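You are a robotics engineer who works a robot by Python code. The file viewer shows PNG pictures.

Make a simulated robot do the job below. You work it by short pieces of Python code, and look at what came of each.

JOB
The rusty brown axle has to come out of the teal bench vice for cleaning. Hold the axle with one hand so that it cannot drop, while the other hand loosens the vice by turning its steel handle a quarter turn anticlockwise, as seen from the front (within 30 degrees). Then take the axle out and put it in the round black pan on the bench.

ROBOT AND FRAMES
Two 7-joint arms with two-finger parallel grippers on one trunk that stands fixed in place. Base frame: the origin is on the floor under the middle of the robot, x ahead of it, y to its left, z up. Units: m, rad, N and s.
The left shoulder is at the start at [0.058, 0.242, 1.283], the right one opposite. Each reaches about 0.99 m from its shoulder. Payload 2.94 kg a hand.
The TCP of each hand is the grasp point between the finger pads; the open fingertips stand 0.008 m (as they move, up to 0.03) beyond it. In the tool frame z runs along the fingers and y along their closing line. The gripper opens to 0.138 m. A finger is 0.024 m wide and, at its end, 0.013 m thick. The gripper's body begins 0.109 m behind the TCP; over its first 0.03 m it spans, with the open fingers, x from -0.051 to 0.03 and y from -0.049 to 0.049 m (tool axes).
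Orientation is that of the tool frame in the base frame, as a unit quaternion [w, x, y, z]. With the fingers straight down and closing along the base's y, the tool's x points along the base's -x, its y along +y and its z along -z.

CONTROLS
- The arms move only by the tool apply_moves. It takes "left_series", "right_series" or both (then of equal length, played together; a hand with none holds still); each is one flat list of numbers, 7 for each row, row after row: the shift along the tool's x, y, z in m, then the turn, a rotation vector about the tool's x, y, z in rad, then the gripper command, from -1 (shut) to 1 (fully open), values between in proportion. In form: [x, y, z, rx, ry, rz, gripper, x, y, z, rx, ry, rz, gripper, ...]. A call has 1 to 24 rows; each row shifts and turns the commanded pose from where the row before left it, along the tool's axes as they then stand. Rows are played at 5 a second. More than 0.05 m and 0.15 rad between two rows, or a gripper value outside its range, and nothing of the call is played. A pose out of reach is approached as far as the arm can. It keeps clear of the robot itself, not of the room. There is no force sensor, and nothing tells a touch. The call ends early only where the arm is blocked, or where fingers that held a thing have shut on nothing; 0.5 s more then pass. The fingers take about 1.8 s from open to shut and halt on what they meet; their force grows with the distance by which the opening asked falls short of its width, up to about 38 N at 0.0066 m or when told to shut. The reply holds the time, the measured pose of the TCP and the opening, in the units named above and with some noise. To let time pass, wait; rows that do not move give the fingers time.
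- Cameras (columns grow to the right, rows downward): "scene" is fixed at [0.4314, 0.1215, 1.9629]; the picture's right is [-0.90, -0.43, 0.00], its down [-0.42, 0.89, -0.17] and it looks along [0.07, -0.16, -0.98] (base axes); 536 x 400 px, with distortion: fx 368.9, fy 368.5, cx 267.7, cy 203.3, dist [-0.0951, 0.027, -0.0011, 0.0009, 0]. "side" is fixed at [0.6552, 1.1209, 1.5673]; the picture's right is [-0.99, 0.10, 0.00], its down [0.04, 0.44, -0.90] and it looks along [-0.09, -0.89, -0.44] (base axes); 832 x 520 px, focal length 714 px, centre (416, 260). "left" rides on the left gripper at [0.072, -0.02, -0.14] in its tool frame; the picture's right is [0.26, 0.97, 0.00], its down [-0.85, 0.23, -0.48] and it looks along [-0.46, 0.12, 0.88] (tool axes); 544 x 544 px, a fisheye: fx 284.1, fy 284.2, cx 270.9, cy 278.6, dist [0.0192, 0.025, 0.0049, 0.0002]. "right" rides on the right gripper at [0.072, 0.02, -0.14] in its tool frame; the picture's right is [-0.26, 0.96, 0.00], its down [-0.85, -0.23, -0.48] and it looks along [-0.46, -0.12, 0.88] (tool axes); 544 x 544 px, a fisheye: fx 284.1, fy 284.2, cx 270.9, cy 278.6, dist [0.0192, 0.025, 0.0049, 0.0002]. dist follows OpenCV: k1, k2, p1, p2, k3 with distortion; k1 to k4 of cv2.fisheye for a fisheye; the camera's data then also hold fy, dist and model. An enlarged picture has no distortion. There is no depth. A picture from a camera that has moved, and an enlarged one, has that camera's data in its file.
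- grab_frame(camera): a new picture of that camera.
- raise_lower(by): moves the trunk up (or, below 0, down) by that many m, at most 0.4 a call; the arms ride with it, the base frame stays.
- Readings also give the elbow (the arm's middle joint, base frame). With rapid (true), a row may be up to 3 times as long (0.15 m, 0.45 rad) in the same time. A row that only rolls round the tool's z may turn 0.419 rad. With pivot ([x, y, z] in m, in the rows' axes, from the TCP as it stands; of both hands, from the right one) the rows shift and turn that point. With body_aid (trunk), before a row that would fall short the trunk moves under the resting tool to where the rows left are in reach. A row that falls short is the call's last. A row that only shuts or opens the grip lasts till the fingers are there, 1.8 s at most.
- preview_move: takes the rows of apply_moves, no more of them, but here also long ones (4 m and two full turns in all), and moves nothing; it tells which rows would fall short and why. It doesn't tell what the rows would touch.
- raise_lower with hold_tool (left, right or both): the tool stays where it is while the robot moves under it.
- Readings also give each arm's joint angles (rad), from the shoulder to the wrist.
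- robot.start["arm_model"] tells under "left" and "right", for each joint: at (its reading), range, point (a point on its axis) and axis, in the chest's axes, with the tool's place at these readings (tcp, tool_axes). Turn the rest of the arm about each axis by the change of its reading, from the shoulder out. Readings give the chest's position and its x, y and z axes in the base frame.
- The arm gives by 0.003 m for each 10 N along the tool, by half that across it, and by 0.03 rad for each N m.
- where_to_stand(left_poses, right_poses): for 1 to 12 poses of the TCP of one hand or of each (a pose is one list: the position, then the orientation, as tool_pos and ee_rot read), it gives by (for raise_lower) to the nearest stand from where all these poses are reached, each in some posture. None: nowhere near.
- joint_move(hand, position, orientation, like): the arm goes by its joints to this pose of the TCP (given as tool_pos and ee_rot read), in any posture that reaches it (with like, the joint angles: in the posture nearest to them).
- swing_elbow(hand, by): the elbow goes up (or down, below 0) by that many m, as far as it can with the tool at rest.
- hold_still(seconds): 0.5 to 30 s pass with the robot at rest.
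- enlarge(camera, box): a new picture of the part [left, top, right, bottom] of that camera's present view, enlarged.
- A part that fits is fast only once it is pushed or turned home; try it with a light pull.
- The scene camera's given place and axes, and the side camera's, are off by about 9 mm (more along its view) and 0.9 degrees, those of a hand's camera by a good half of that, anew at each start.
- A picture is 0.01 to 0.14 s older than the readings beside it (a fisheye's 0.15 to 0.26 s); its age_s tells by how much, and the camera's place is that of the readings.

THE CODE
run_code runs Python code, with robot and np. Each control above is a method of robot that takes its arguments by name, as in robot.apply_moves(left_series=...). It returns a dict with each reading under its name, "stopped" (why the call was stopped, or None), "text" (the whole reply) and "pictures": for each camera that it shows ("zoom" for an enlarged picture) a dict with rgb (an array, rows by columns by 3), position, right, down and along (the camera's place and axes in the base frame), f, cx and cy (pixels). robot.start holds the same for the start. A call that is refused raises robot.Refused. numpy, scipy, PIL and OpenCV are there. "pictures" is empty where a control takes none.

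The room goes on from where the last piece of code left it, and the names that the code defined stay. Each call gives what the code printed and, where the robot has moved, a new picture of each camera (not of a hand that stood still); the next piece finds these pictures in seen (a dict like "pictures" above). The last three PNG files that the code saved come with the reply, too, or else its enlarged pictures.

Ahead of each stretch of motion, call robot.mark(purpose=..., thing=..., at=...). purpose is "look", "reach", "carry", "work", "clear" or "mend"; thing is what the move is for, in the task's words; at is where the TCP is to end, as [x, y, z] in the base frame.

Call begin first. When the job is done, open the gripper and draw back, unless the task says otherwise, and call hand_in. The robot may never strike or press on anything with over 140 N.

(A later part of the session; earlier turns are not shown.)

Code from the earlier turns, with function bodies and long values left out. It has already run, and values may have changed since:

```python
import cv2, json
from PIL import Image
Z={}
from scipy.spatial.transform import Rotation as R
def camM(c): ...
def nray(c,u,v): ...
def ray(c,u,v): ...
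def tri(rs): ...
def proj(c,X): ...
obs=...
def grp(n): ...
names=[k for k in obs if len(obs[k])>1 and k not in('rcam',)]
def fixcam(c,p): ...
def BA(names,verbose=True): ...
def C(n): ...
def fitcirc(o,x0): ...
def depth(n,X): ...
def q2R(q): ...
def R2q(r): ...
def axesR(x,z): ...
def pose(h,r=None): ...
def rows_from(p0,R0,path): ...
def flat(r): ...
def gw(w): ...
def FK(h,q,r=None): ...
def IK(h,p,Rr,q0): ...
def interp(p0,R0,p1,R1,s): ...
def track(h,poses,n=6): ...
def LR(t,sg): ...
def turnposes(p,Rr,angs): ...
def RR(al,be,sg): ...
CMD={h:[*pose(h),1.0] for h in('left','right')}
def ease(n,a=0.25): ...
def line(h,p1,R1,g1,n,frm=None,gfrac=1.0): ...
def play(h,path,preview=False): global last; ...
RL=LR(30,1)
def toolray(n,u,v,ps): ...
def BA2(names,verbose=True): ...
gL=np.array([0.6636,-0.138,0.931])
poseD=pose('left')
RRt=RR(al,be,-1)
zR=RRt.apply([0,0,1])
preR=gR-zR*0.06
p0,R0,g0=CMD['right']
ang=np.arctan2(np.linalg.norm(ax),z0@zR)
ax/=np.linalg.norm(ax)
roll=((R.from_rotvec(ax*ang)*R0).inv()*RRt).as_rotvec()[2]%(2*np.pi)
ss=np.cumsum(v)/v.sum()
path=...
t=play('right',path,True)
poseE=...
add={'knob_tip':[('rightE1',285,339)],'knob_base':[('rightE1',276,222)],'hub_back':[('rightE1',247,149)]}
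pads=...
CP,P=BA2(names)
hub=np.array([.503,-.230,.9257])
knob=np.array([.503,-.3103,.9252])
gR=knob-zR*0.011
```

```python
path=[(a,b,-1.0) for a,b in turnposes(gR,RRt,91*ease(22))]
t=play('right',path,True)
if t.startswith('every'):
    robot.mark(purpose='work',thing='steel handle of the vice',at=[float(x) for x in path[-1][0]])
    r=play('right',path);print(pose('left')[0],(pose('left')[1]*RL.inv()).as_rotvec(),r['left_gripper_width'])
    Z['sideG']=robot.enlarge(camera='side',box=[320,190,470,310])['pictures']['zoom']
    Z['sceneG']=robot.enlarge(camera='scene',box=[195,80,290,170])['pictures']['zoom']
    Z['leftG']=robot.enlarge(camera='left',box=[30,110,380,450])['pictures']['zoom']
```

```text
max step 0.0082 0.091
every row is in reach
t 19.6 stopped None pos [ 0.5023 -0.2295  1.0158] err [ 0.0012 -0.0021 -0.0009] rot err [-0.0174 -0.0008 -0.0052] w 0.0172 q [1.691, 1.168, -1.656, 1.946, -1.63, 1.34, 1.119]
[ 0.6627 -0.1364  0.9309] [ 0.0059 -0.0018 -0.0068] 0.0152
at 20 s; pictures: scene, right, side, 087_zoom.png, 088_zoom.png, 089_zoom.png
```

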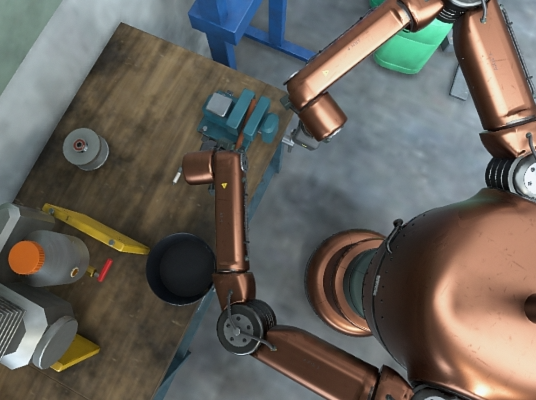

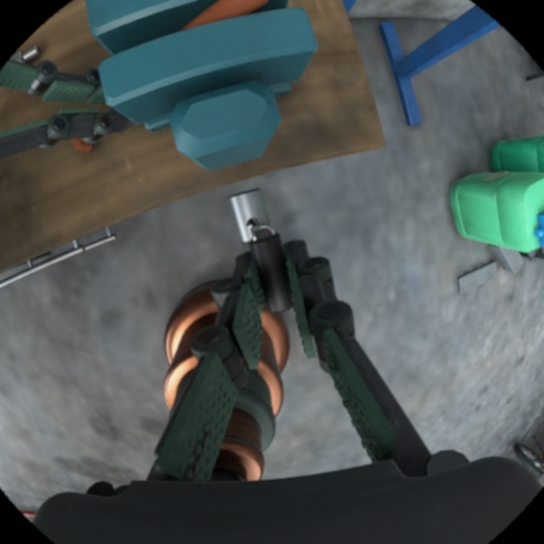

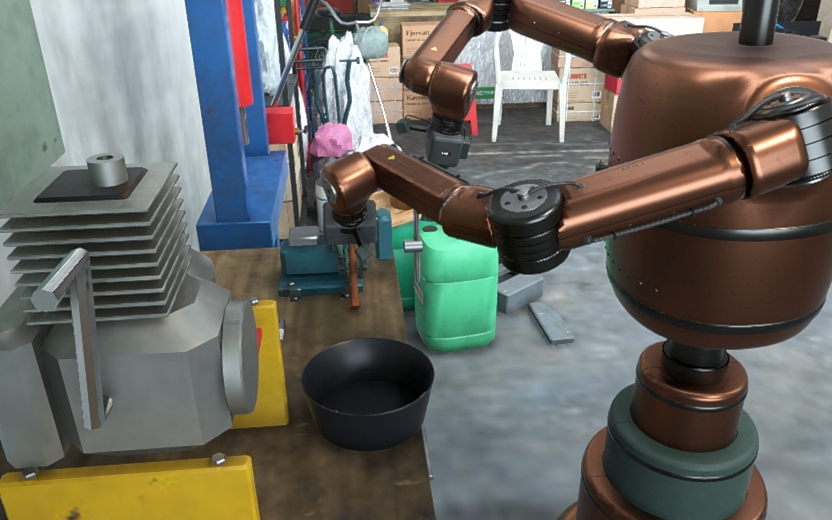

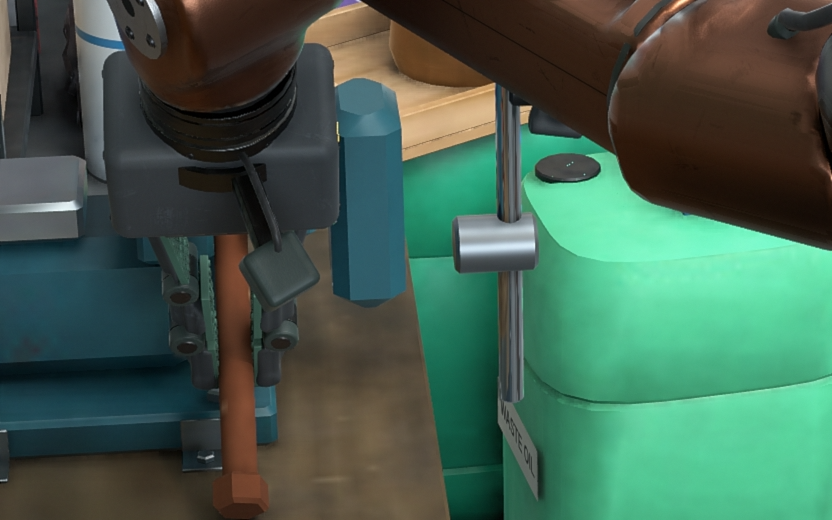

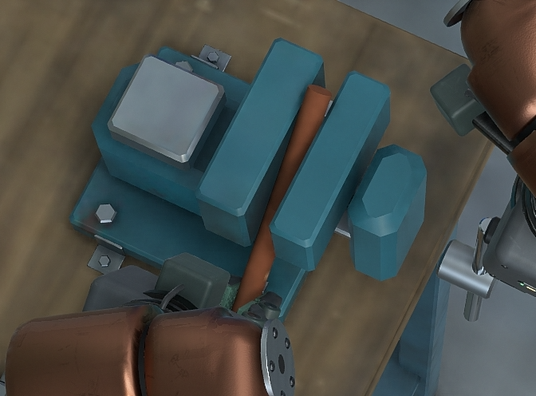

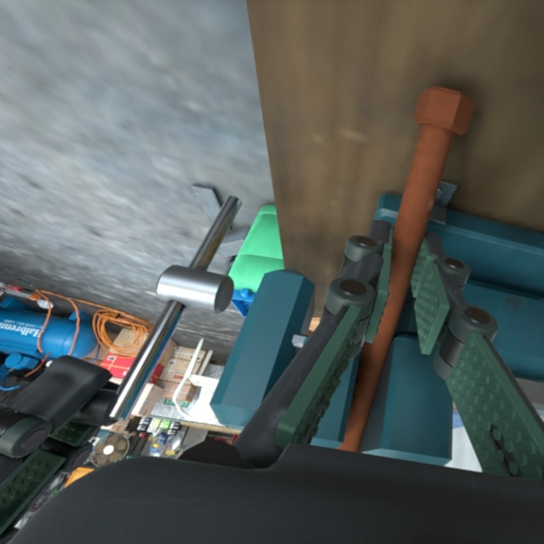

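```python
be_=tri([ray(C('sideG'),512,399),ray(C('leftG'),235,200),ray(C('sceneG'),471,317)]);print('bar end',be_,'angle',np.degrees(np.arctan2(-(be_[0][2]-hub[2]),be_[0][1]-hub[1])))
p0,R0,_=CMD['right'];z=R0.apply([0,0,1])
pe=p0-z*0.10+np.array([0,-.015,0])
path=[(p0,R0,gw(.06))]+line('right',pe,R0,gw(.06),6,frm=(p0,R0,gw(.06)))
t=play('right',path,True)
if t.startswith('every'):
    robot.mark(purpose='clear',thing='steel handle of the vice',at=[float(x) for x in pe])
    r=play('right',path);print(pose('left')[0],r['left_gripper_width'])
    Z['leftH']=robot.enlarge(camera='left',box=[30,110,380,450])['pictures']['zoom']
    Z['sceneH']=robot.enlarge(camera='scene',box=[130,220,235,315])['pictures']['zoom']
    Z['rightH']=robot.enlarge(camera='right',box=[100,0,300,200])['pictures']['zoom']
```

```text
bar end (array([ 0.5285, -0.2265,  0.8413]), [0.00018043899083318977, 0.0006961841957389872, 0.0007480324241141391]) angle 87.63321324650036
max step 0.0203 0.0
every row is in reach
t 22.1 stopped None pos [ 0.484 -0.227  1.113] err [ 0.0003 -0.     -0.001 ] rot err [ 0.0029  0.0012 -0.0076] w 0.0599 q [1.831, 1.26, -1.581, 1.977, -1.464, 1.464, 1.058]
[ 0.6627 -0.1361  0.9308] 0.0152
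at 22 s; pictures: scene, right, side, 093_zoom.png, 094_zoom.png, 095_zoom.png
```

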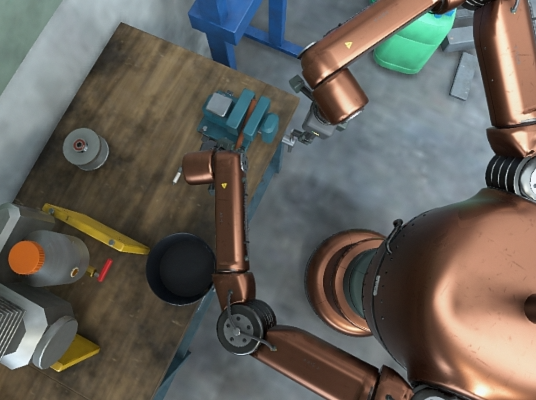

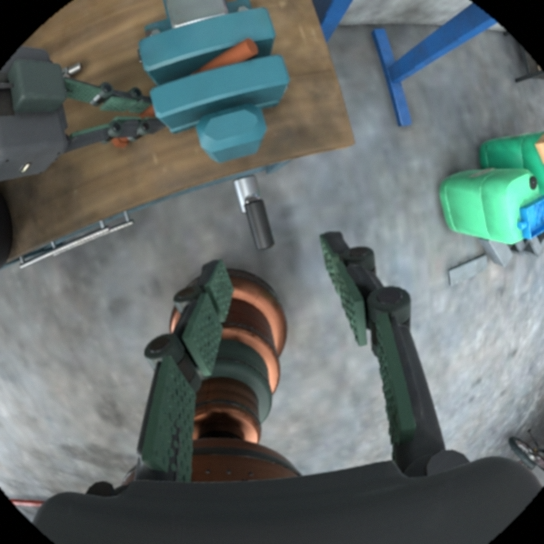

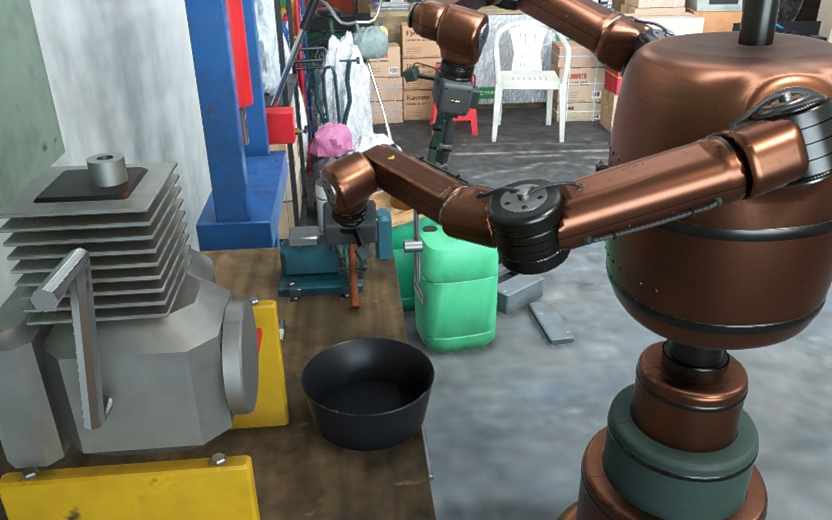

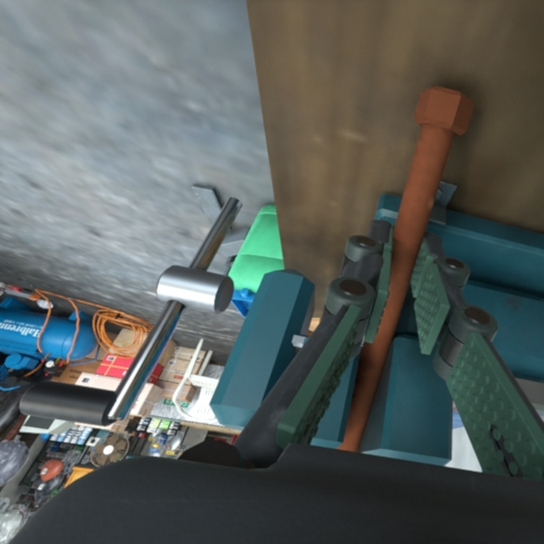

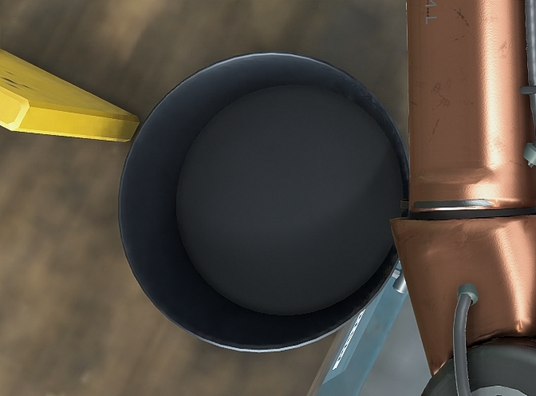

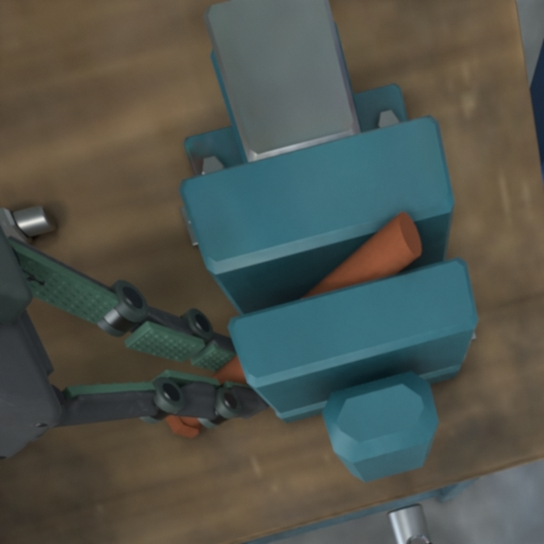

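```python
rim=fitcirc({'side3':[(161,225),(190,153),(300,86),(420,68),(560,88),(640,155),(656,200),(620,275),(520,335),(390,355),(280,340),(190,284)],
 'left3':[(62,310),(82,235),(130,172),(200,130),(280,113),(360,130),(420,180),(444,260),(422,340),(215,461),(150,450),(90,400)],
 'sceneH':[(119,205),(140,128),(200,69),(268,54),(340,72),(390,120),(409,200),(350,320),(262,350),(190,331),(140,282)]},[.68,.27,.97,.11]);print(rim)
flo=fitcirc({'left3':[(80,290),(130,355),(200,375),(280,345),(335,280),(348,220),(325,155),(260,122)],'side3':[(235,305),(300,250),(420,225),(530,245),(595,290)],'sceneH':[(176,205),(210,118),(292,84),(370,113),(288,315),(210,283),(360,290)]},[.68,.27,.87,.1]);print(flo)
p1=gL+np.array([-0.0006,.055,.085])
path=line('left',p1,RL,-1.0,10)
t=play('left',path,True)
if t.startswith('every'):
    robot.mark(purpose='carry',thing='rusty brown axle',at=[float(x) for x in p1])
    r=play('left',path);poseI=pose('left')
    Z['leftI']=robot.enlarge(camera='left',box=[150,110,420,440])['pictures']['zoom']
    Z['rightI']=robot.enlarge(camera='right',box=[0,0,240,200])['pictures']['zoom']
```

```text
(array([0.6474, 0.2318, 0.9373, 0.0984]), np.float64(0.002151602988833684))
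(array([0.6472, 0.231 , 0.865 , 0.0817]), np.float64(0.0021153142075754777))
max step 0.0127 0.0
every row is in reach
t 24.7 stopped None pos [ 0.6624 -0.0815  1.016 ] err [-0.0006  0.0015  0.    ] rot err [ 0.0014 -0.0014  0.0004] w 0.0152 q [1.337, 0.499, -1.016, 1.398, 1.58, -1.264, -0.496]
at 25 s; pictures: scene, left, side, 099_zoom.png, 100_zoom.png
```

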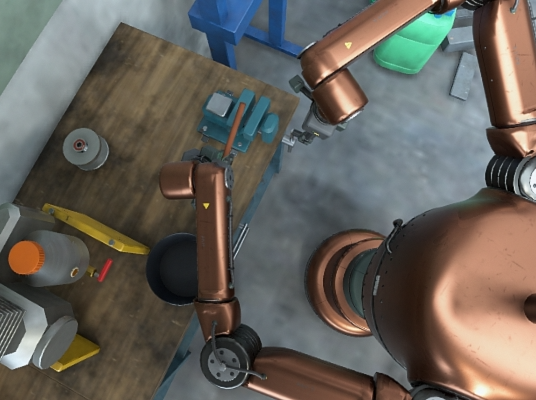

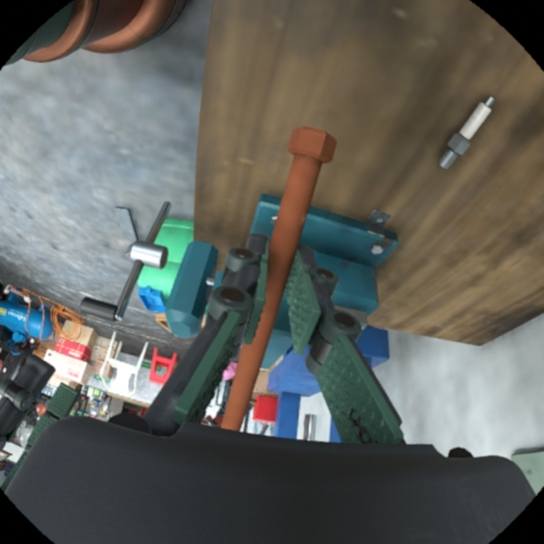

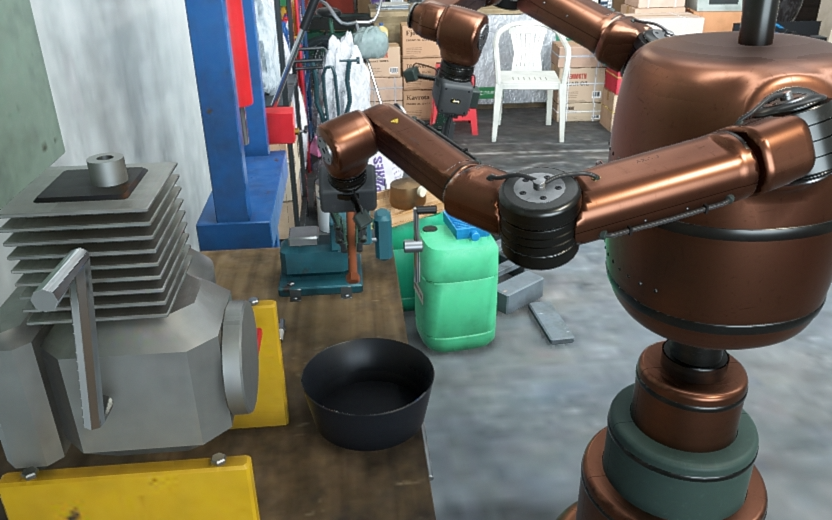

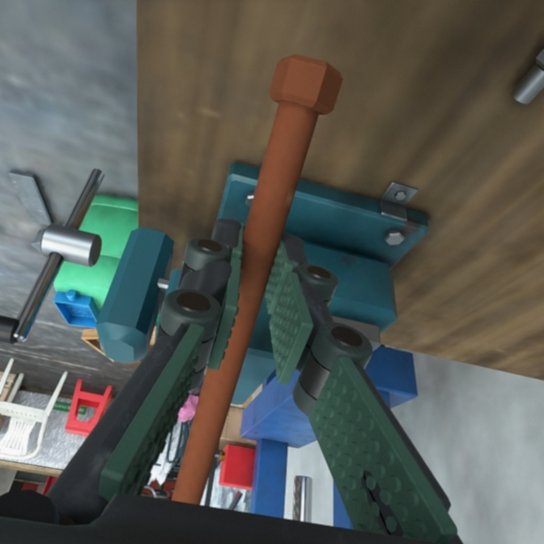

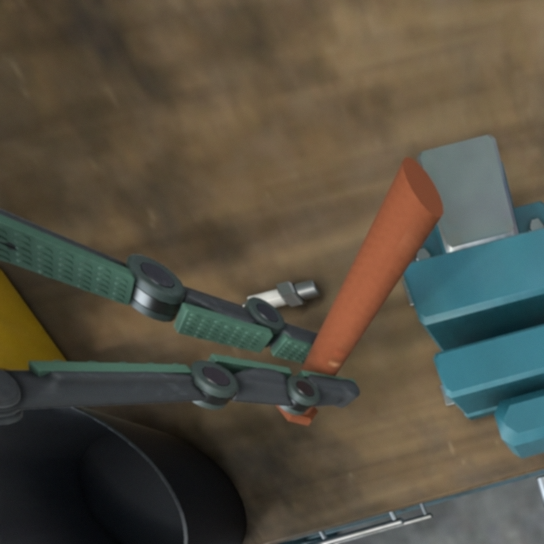

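```python
hT=poseD[1].inv().apply(P['axle_head']-poseD[0]);tT=poseD[1].inv().apply(P['axle_tail']-poseD[0]);print(hT,tT)
print('tail pred',proj(C('rightI'),poseI[0]+poseI[1].apply(tT)))
RP=LR(14.6,1);d=RP.apply(hT-tT);print('slope',np.degrees(np.arctan2(-d[2],d[1])),d)
headP=np.array([0.6470,0.2315+0.068,0.878]);pP=headP-RP.apply(hT);print(pP)
p0,R0,_=CMD['left'];pe=pP+np.array([0,-.004,.035])
B=[p0,p0+np.array([-.004,.12,.04]),pe+np.array([0,-.01,.115]),pe]
tt=np.linspace(0,1,400)[:,None];cur=(1-tt)**3*B[0]+3*(1-tt)**2*tt*B[1]+3*(1-tt)*tt**2*B[2]+tt**3*B[3]
L=np.r_[0,np.cumsum(np.linalg.norm(np.diff(cur,axis=0),axis=1))];L/=L[-1]
path=[(np.array([np.interp(s,L,cur[:,i]) for i in range(3)]),interp(p0,R0,pe,RP,min(1,s/.8))[1],-1.0) for s in ease(18)]
for p,Rr,g in path: print(p,'head',p+Rr.apply(hT),'tail',p+Rr.apply(tT))
t=play('left',path,True)
```

```text
[ 0.0711 -0.0017  0.0216] [-0.1544 -0.0001 -0.0104]
tail pred [[420.274  179.3578]]
slope 22.663033257011183 [-0.0017  0.2102 -0.0878]
[0.6487 0.2361 0.9168]
[ 0.6628 -0.0779  1.0177] head [ 0.6611 -0.0269  0.9637] tail [ 0.6627 -0.2069  1.1032]
[ 0.6625 -0.0675  1.0209] head [ 0.6607 -0.0158  0.9674] tail [ 0.6624 -0.1973  1.1051]
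[ 0.6619 -0.0515  1.0254] head [0.6601 0.0009 0.9727] tail [ 0.6618 -0.1826  1.1076]
[ 0.661  -0.0299  1.0307] head [0.6593 0.0236 0.9791] tail [ 0.6609 -0.1627  1.1102]
[ 0.66   -0.0051  1.0357] head [0.6582 0.0495 0.9854] tail [ 0.6599 -0.1397  1.1121]
[0.6589 0.0198 1.0396] head [0.6572 0.0757 0.9906] tail [ 0.6588 -0.1165  1.1128]
[0.6577 0.045  1.0423] head [0.656  0.102  0.9946] tail [ 0.6577 -0.093   1.1123]
[0.6566 0.0702 1.0437] head [0.6548 0.1283 0.9973] tail [ 0.6565 -0.0694  1.1104]
[0.6554 0.0955 1.0435] head [0.6536 0.1547 0.9985] tail [ 0.6553 -0.0456  1.107 ]
[0.6541 0.1207 1.0415] head [0.6524 0.1809 0.9979] tail [ 0.654  -0.0219  1.1016]
[0.6529 0.1456 1.0371] head [0.6512 0.2068 0.9949] tail [0.6528 0.0016 1.0939]
[0.6517 0.1697 1.0296] head [0.65   0.2319 0.9889] tail [0.6516 0.0245 1.083 ]
[0.6506 0.1922 1.0182] head [0.6488 0.2553 0.9789] tail [0.6505 0.0458 1.0682]
[0.6496 0.2114 1.0019] head [0.6479 0.2748 0.9631] tail [0.6495 0.0646 1.0508]
[0.649  0.2237 0.9834] head [0.6473 0.2871 0.9446] tail [0.649  0.0769 1.0324]
[0.6488 0.2294 0.9679] head [0.6471 0.2928 0.9291] tail [0.6487 0.0826 1.0168]
[0.6487 0.2315 0.9571] head [0.647  0.2949 0.9183] tail [0.6487 0.0847 1.0061]
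[0.6487 0.2321 0.9518] head [0.647  0.2955 0.913 ] tail [0.6487 0.0853 1.0008]
max step 0.0253 0.023
every row is in reach
at 25 s; pictures: scene, side
```

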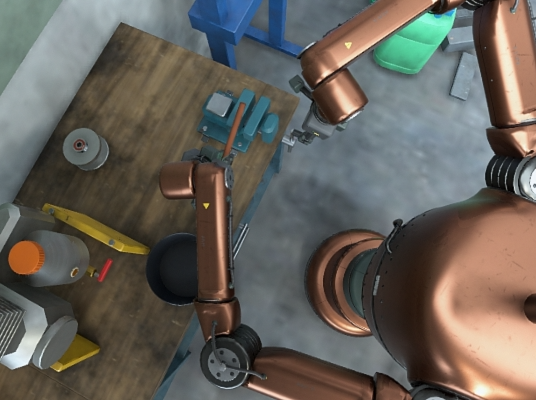

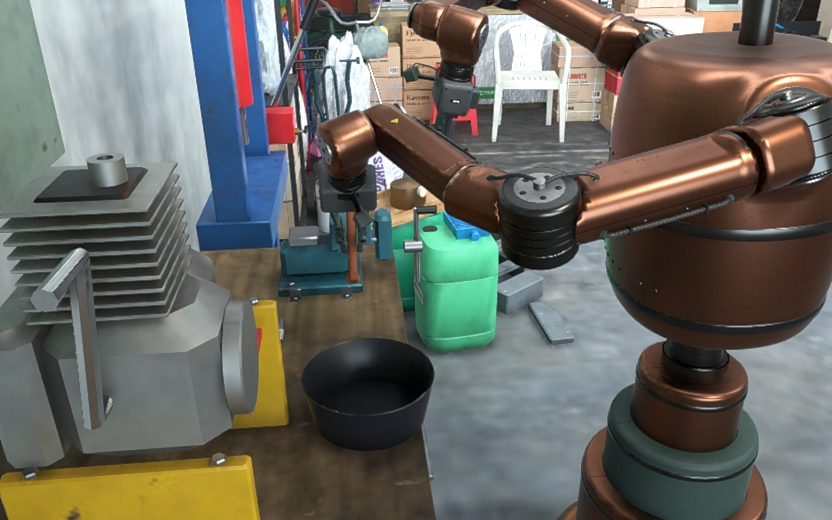

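```python
robot.mark(purpose='carry',thing='rusty brown axle',at=[float(x) for x in pP])
r=play('left',path);poseJ=pose('left')
Z['leftJ']=robot.grab_frame(camera='left')['pictures']['left']
Z['sideJ']=robot.enlarge(camera='side',box=[280,280,460,460])['pictures']['zoom']
Z['rightJ']=robot.enlarge(camera='right',box=[0,110,140,290])['pictures']['zoom']
def overlay(n,ps,fn,sc=1):
    im=Z[n]['rgb'].copy();im=(255*(im/255.)**.6).astype(np.uint8);im=cv2.resize(im,None,fx=sc,fy=sc,interpolation=cv2.INTER_CUBIC)
    a=np.linspace(0,2*np.pi,48)
    for c,col in((rim[0],(0,255,0)),(flo[0],(0,255,255))):
        for u,v in proj(C(n),np.c_[c[0]+c[3]*np.cos(a),c[1]+c[3]*np.sin(a),c[2]+0*a]): cv2.circle(im,(int(np.clip(u*sc,-9,9999)),int(np.clip(v*sc,-9,9999))),1,col,-1)
    for s in np.linspace(0,1,12):
        u,v=proj(C(n),ps[0]+ps[1].apply(hT*s+tT*(1-s)))[0];cv2.circle(im,(int(u*sc),int(v*sc)),2,(255,255,0),-1)
    Image.fromarray(im).save(fn)
overlay('leftJ',poseJ,'j1.png',1.6);overlay('sideJ',poseJ,'j2.png');overlay('rightJ',poseJ,'j3.png')
```

```text
t 29.3 stopped None pos [0.6481 0.2338 0.9517] err [-0.0006  0.0017 -0.0001] rot err [-0.0018  0.0016  0.0012] w 0.0152 q [1.143, 0.979, -1.037, 1.593, 1.597, -1.391, -0.773]
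at 29 s; pictures: scene, left, side, j1.png, j2.png, j3.png
```

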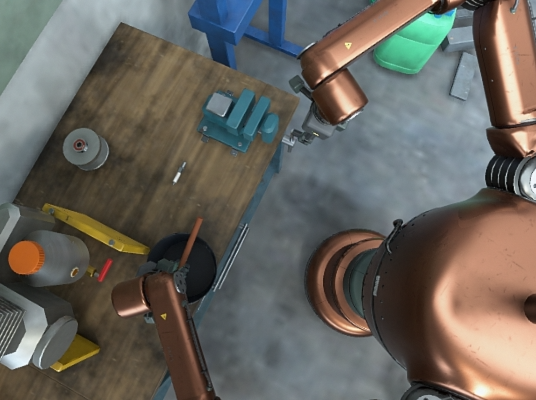

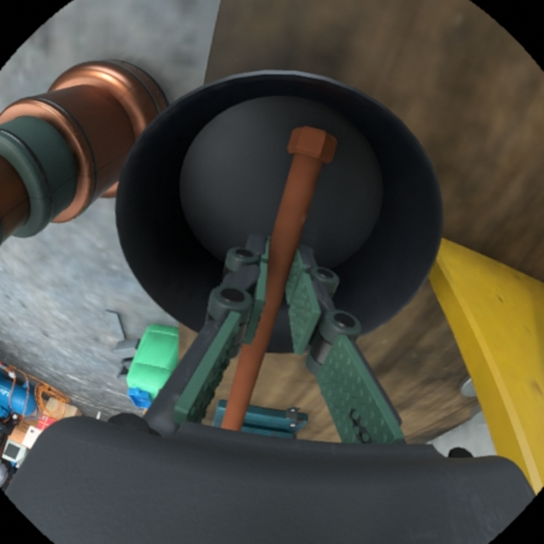

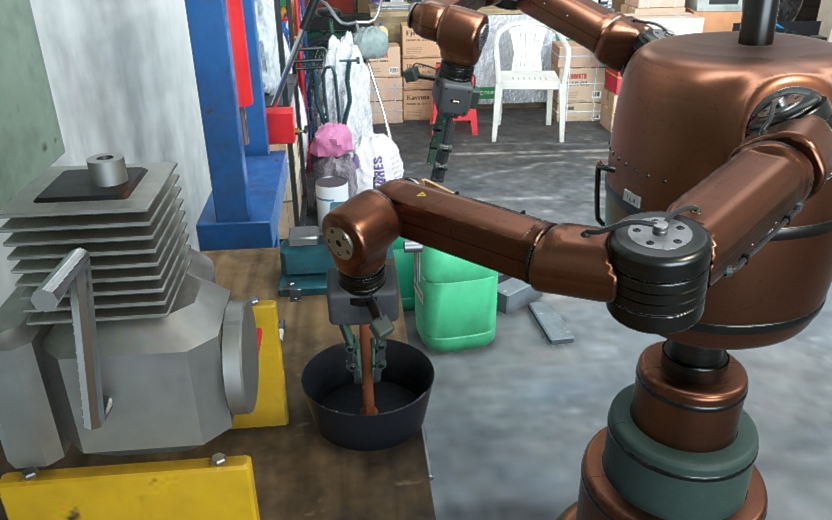

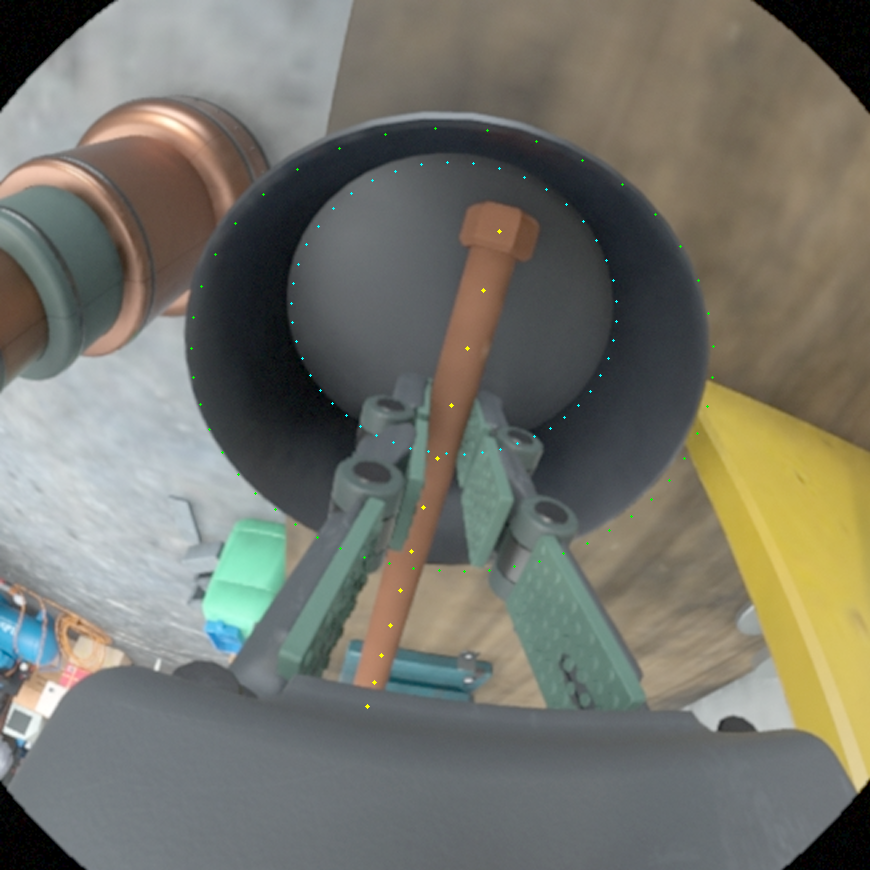

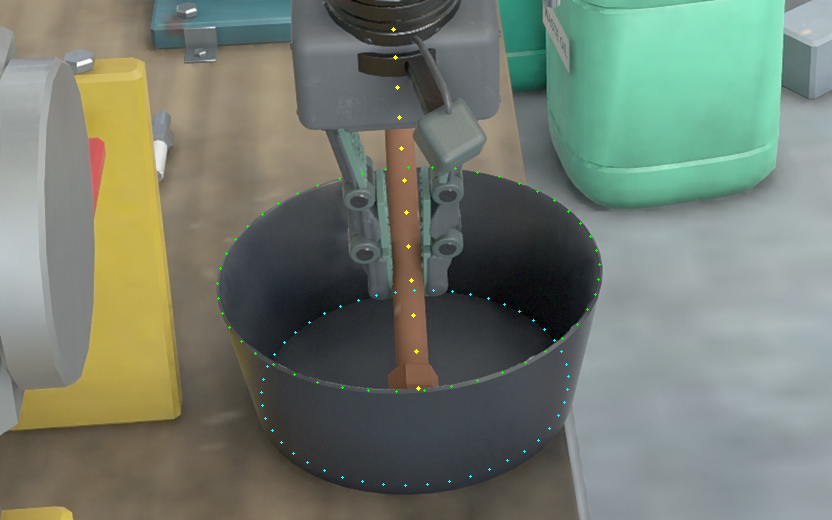

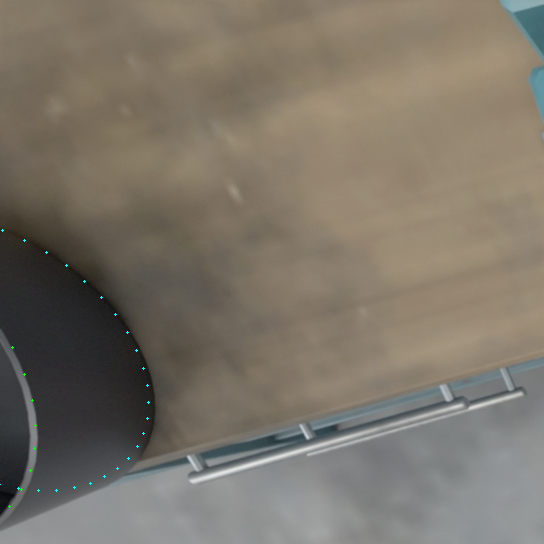

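```python
pP2=pP+np.array([-.0008,.002,-.0003])
robot.mark(purpose='carry',thing='rusty brown axle',at=[float(x) for x in pP2])
r=play('left',line('left',pP2,RP,-1.0,6));poseK=pose('left')
Z['leftK']=robot.enlarge(camera='left',box=[150,110,420,440])['pictures']['zoom']
Z['sideK']=robot.enlarge(camera='side',box=[280,280,460,460])['pictures']['zoom']
Z['sceneK']=robot.enlarge(camera='scene',box=[130,205,235,315])['pictures']['zoom']
overlay('leftK',poseK,'k1.png',1.4);overlay('sideK',poseK,'k2.png');overlay('sceneK',poseK,'k3.png')
```

```text
t 30.9 stopped None pos [0.646  0.2383 0.9182] err [-0.0019  0.0002  0.0017] rot err [0.0068 0.0046 0.0023] w 0.0152 q [1.101, 0.96, -1.054, 1.571, 1.559, -1.356, -0.792]
at 31 s; pictures: scene, left, side, k1.png, k2.png, k3.png
```

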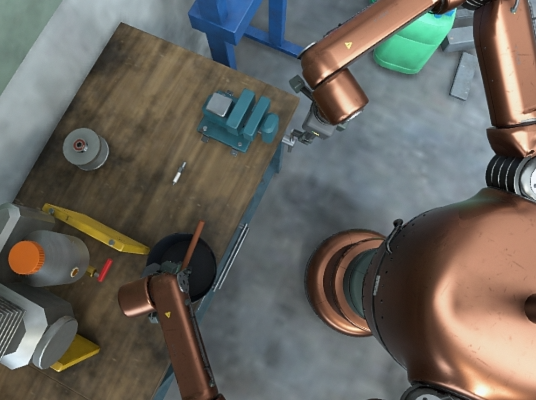

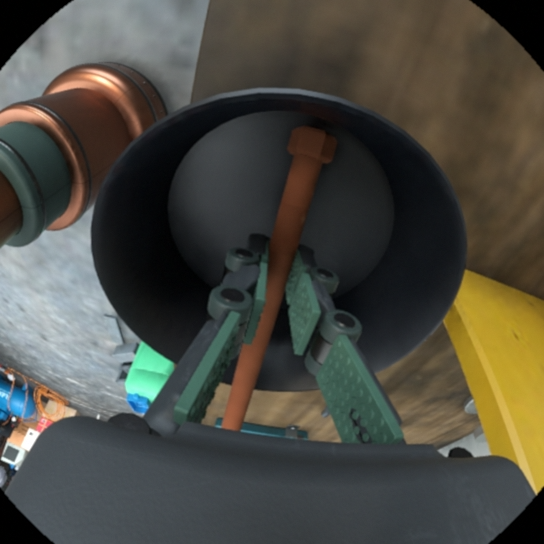

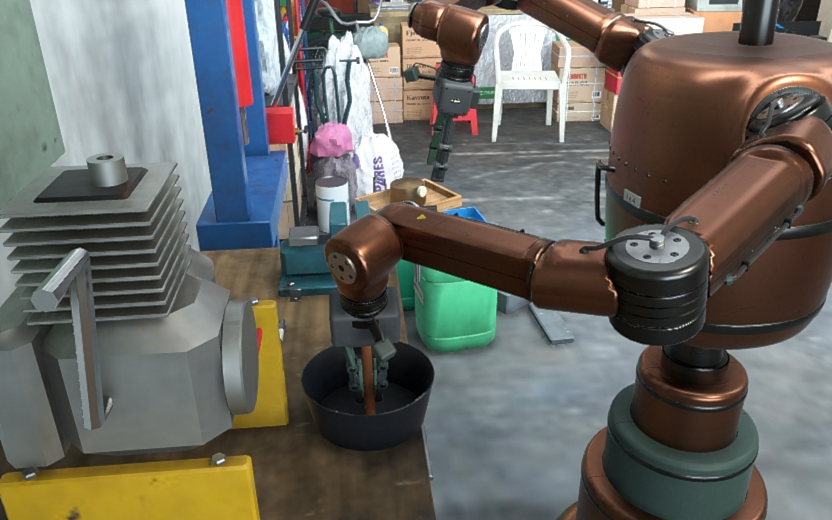

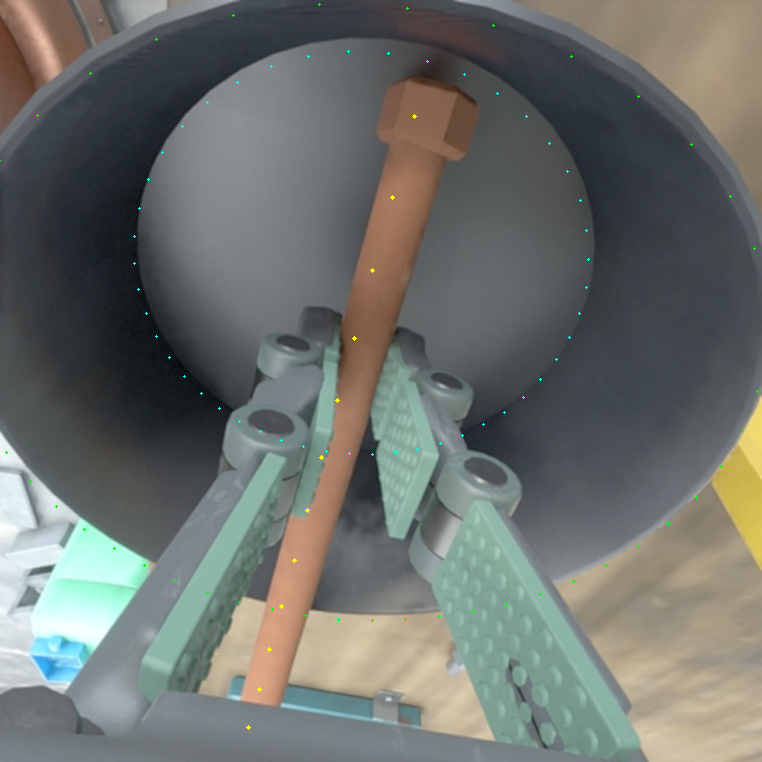

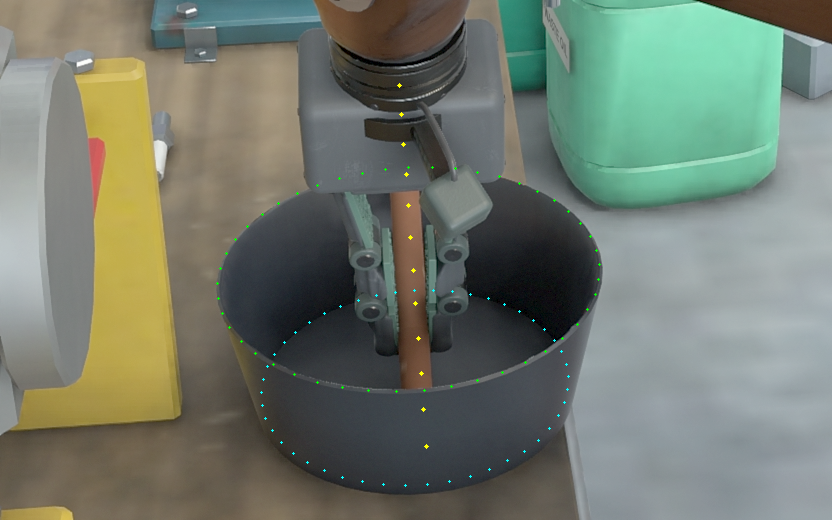

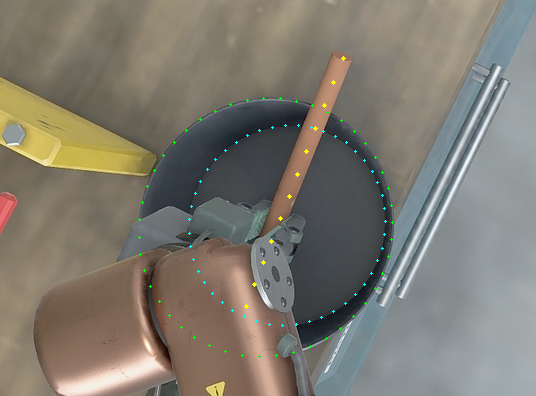

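```python
pOut=pP2-RP.apply([0,0,.16])
robot.mark(purpose='clear',thing='rusty brown axle',at=[float(x) for x in pOut])
r=play('left',[(pP2,RP,gw(.055))])
```

```text
t 31.9 stopped None pos [0.6465 0.2386 0.9169] err [-0.0014  0.0005  0.0004] rot err [-0.0034  0.0004  0.0028] w 0.0546 q [1.096, 0.962, -1.051, 1.573, 1.56, -1.347, -0.796]
at 32 s; pictures: scene, left, side
```

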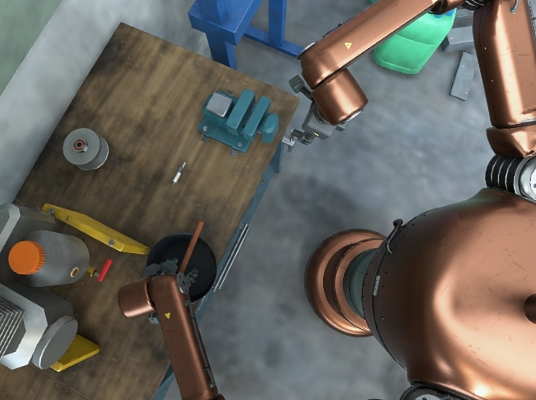

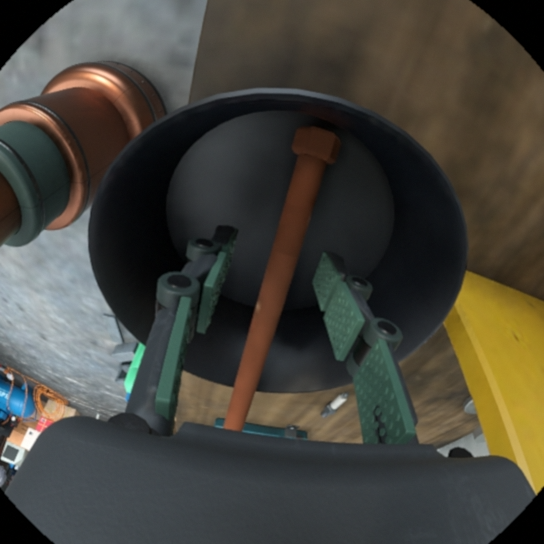

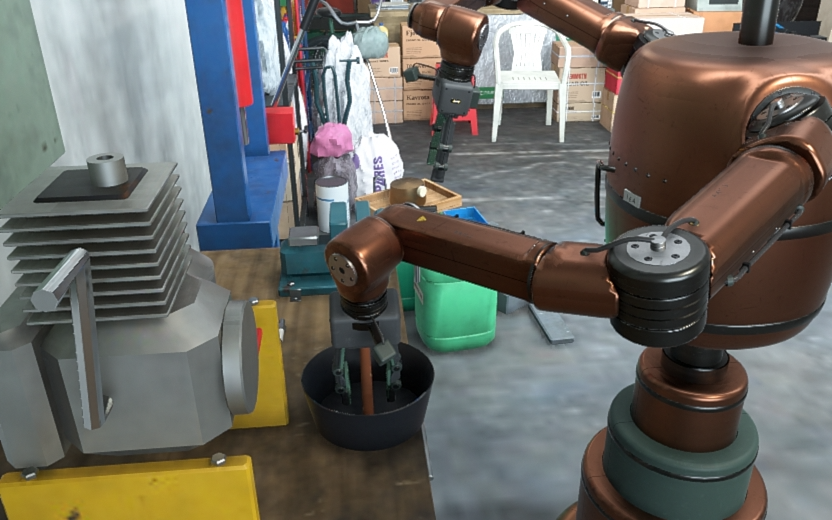

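```python
pOut=pP2+np.array([-.01,.015,.19])
path=line('left',pOut,RP,gw(.07),9)
t=play('left',path,True)
if t.startswith('every'):
    robot.mark(purpose='clear',thing='rusty brown axle',at=[float(x) for x in pOut])
    r=play('left',path)
    Z['sideL']=robot.enlarge(camera='side',box=[270,190,470,460])['pictures']['zoom']
    Z['sceneL']=robot.enlarge(camera='scene',box=[130,80,330,315])['pictures']['zoom']
    Z['rightL']=robot.enlarge(camera='right',box=[190,150,310,270])['pictures']['zoom']
```

```text
max step 0.0266 0.0
every row is in reach
t 34.3 stopped None pos [0.636  0.2549 1.1055] err [-0.0019  0.0018 -0.001 ] rot err [-0.0046 -0.0016 -0.0012] w 0.0687 q [1.328, 1.108, -0.948, 1.634, 1.789, -1.592, -0.744]
at 34 s; pictures: scene, left, side, 118_zoom.png, 119_zoom.png, 120_zoom.png
```

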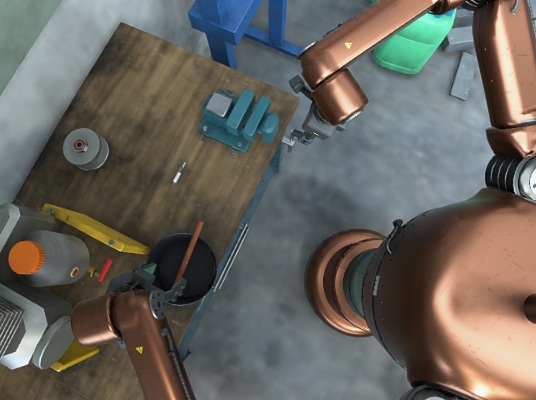

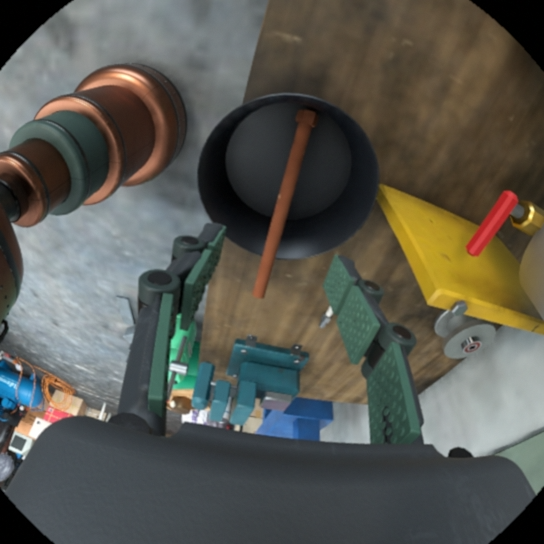

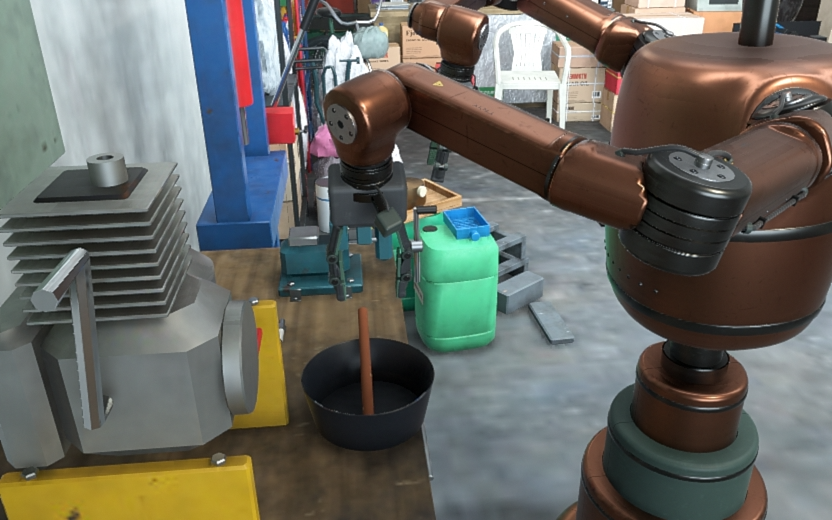

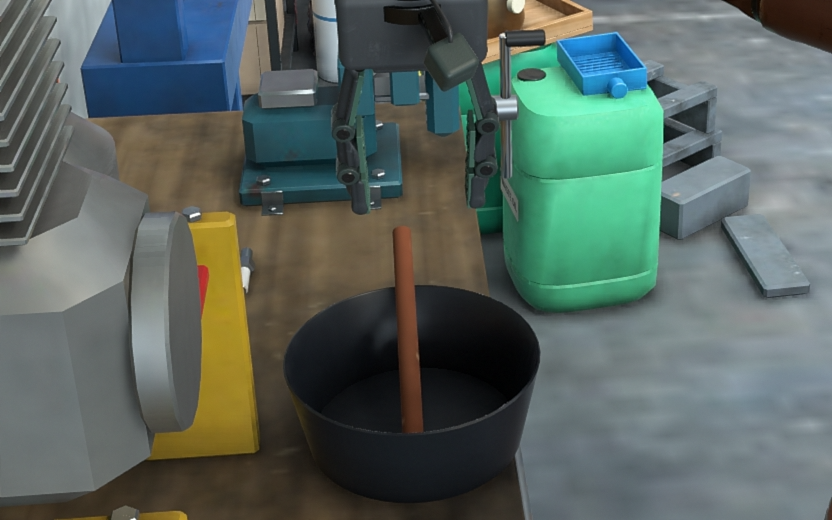

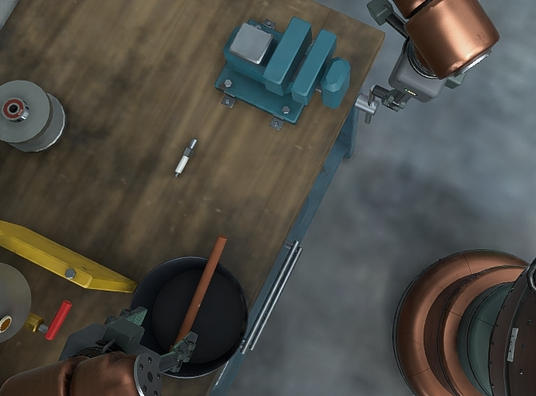

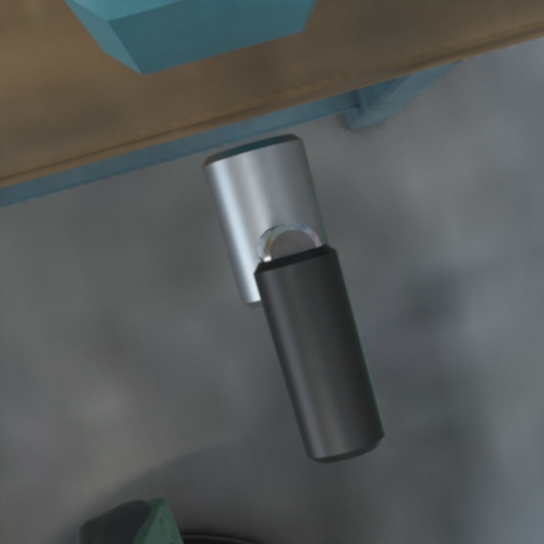

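```python
kt=tri([ray(C('rightL'),346,446),ray(C('sideL'),544,38)]);print(kt)
a1=np.degrees(np.arctan2(kt[0][2]-hub[2],-(kt[0][1]-hub[1])));a0=np.degrees(np.arctan2(P['knob_tip'][2]-hub[2],-(P['knob_tip'][1]-hub[1])))
print('turned',a1-a0)
```

```text
(array([ 0.4866, -0.2302,  1.0048]), [0.00021676641963384657, 0.0002167664196338639])
turned 89.99135934341915
at 34 s; pictures: none, as the robot has not moved
```

Request:
hand_in()

```text
Handed in.
```

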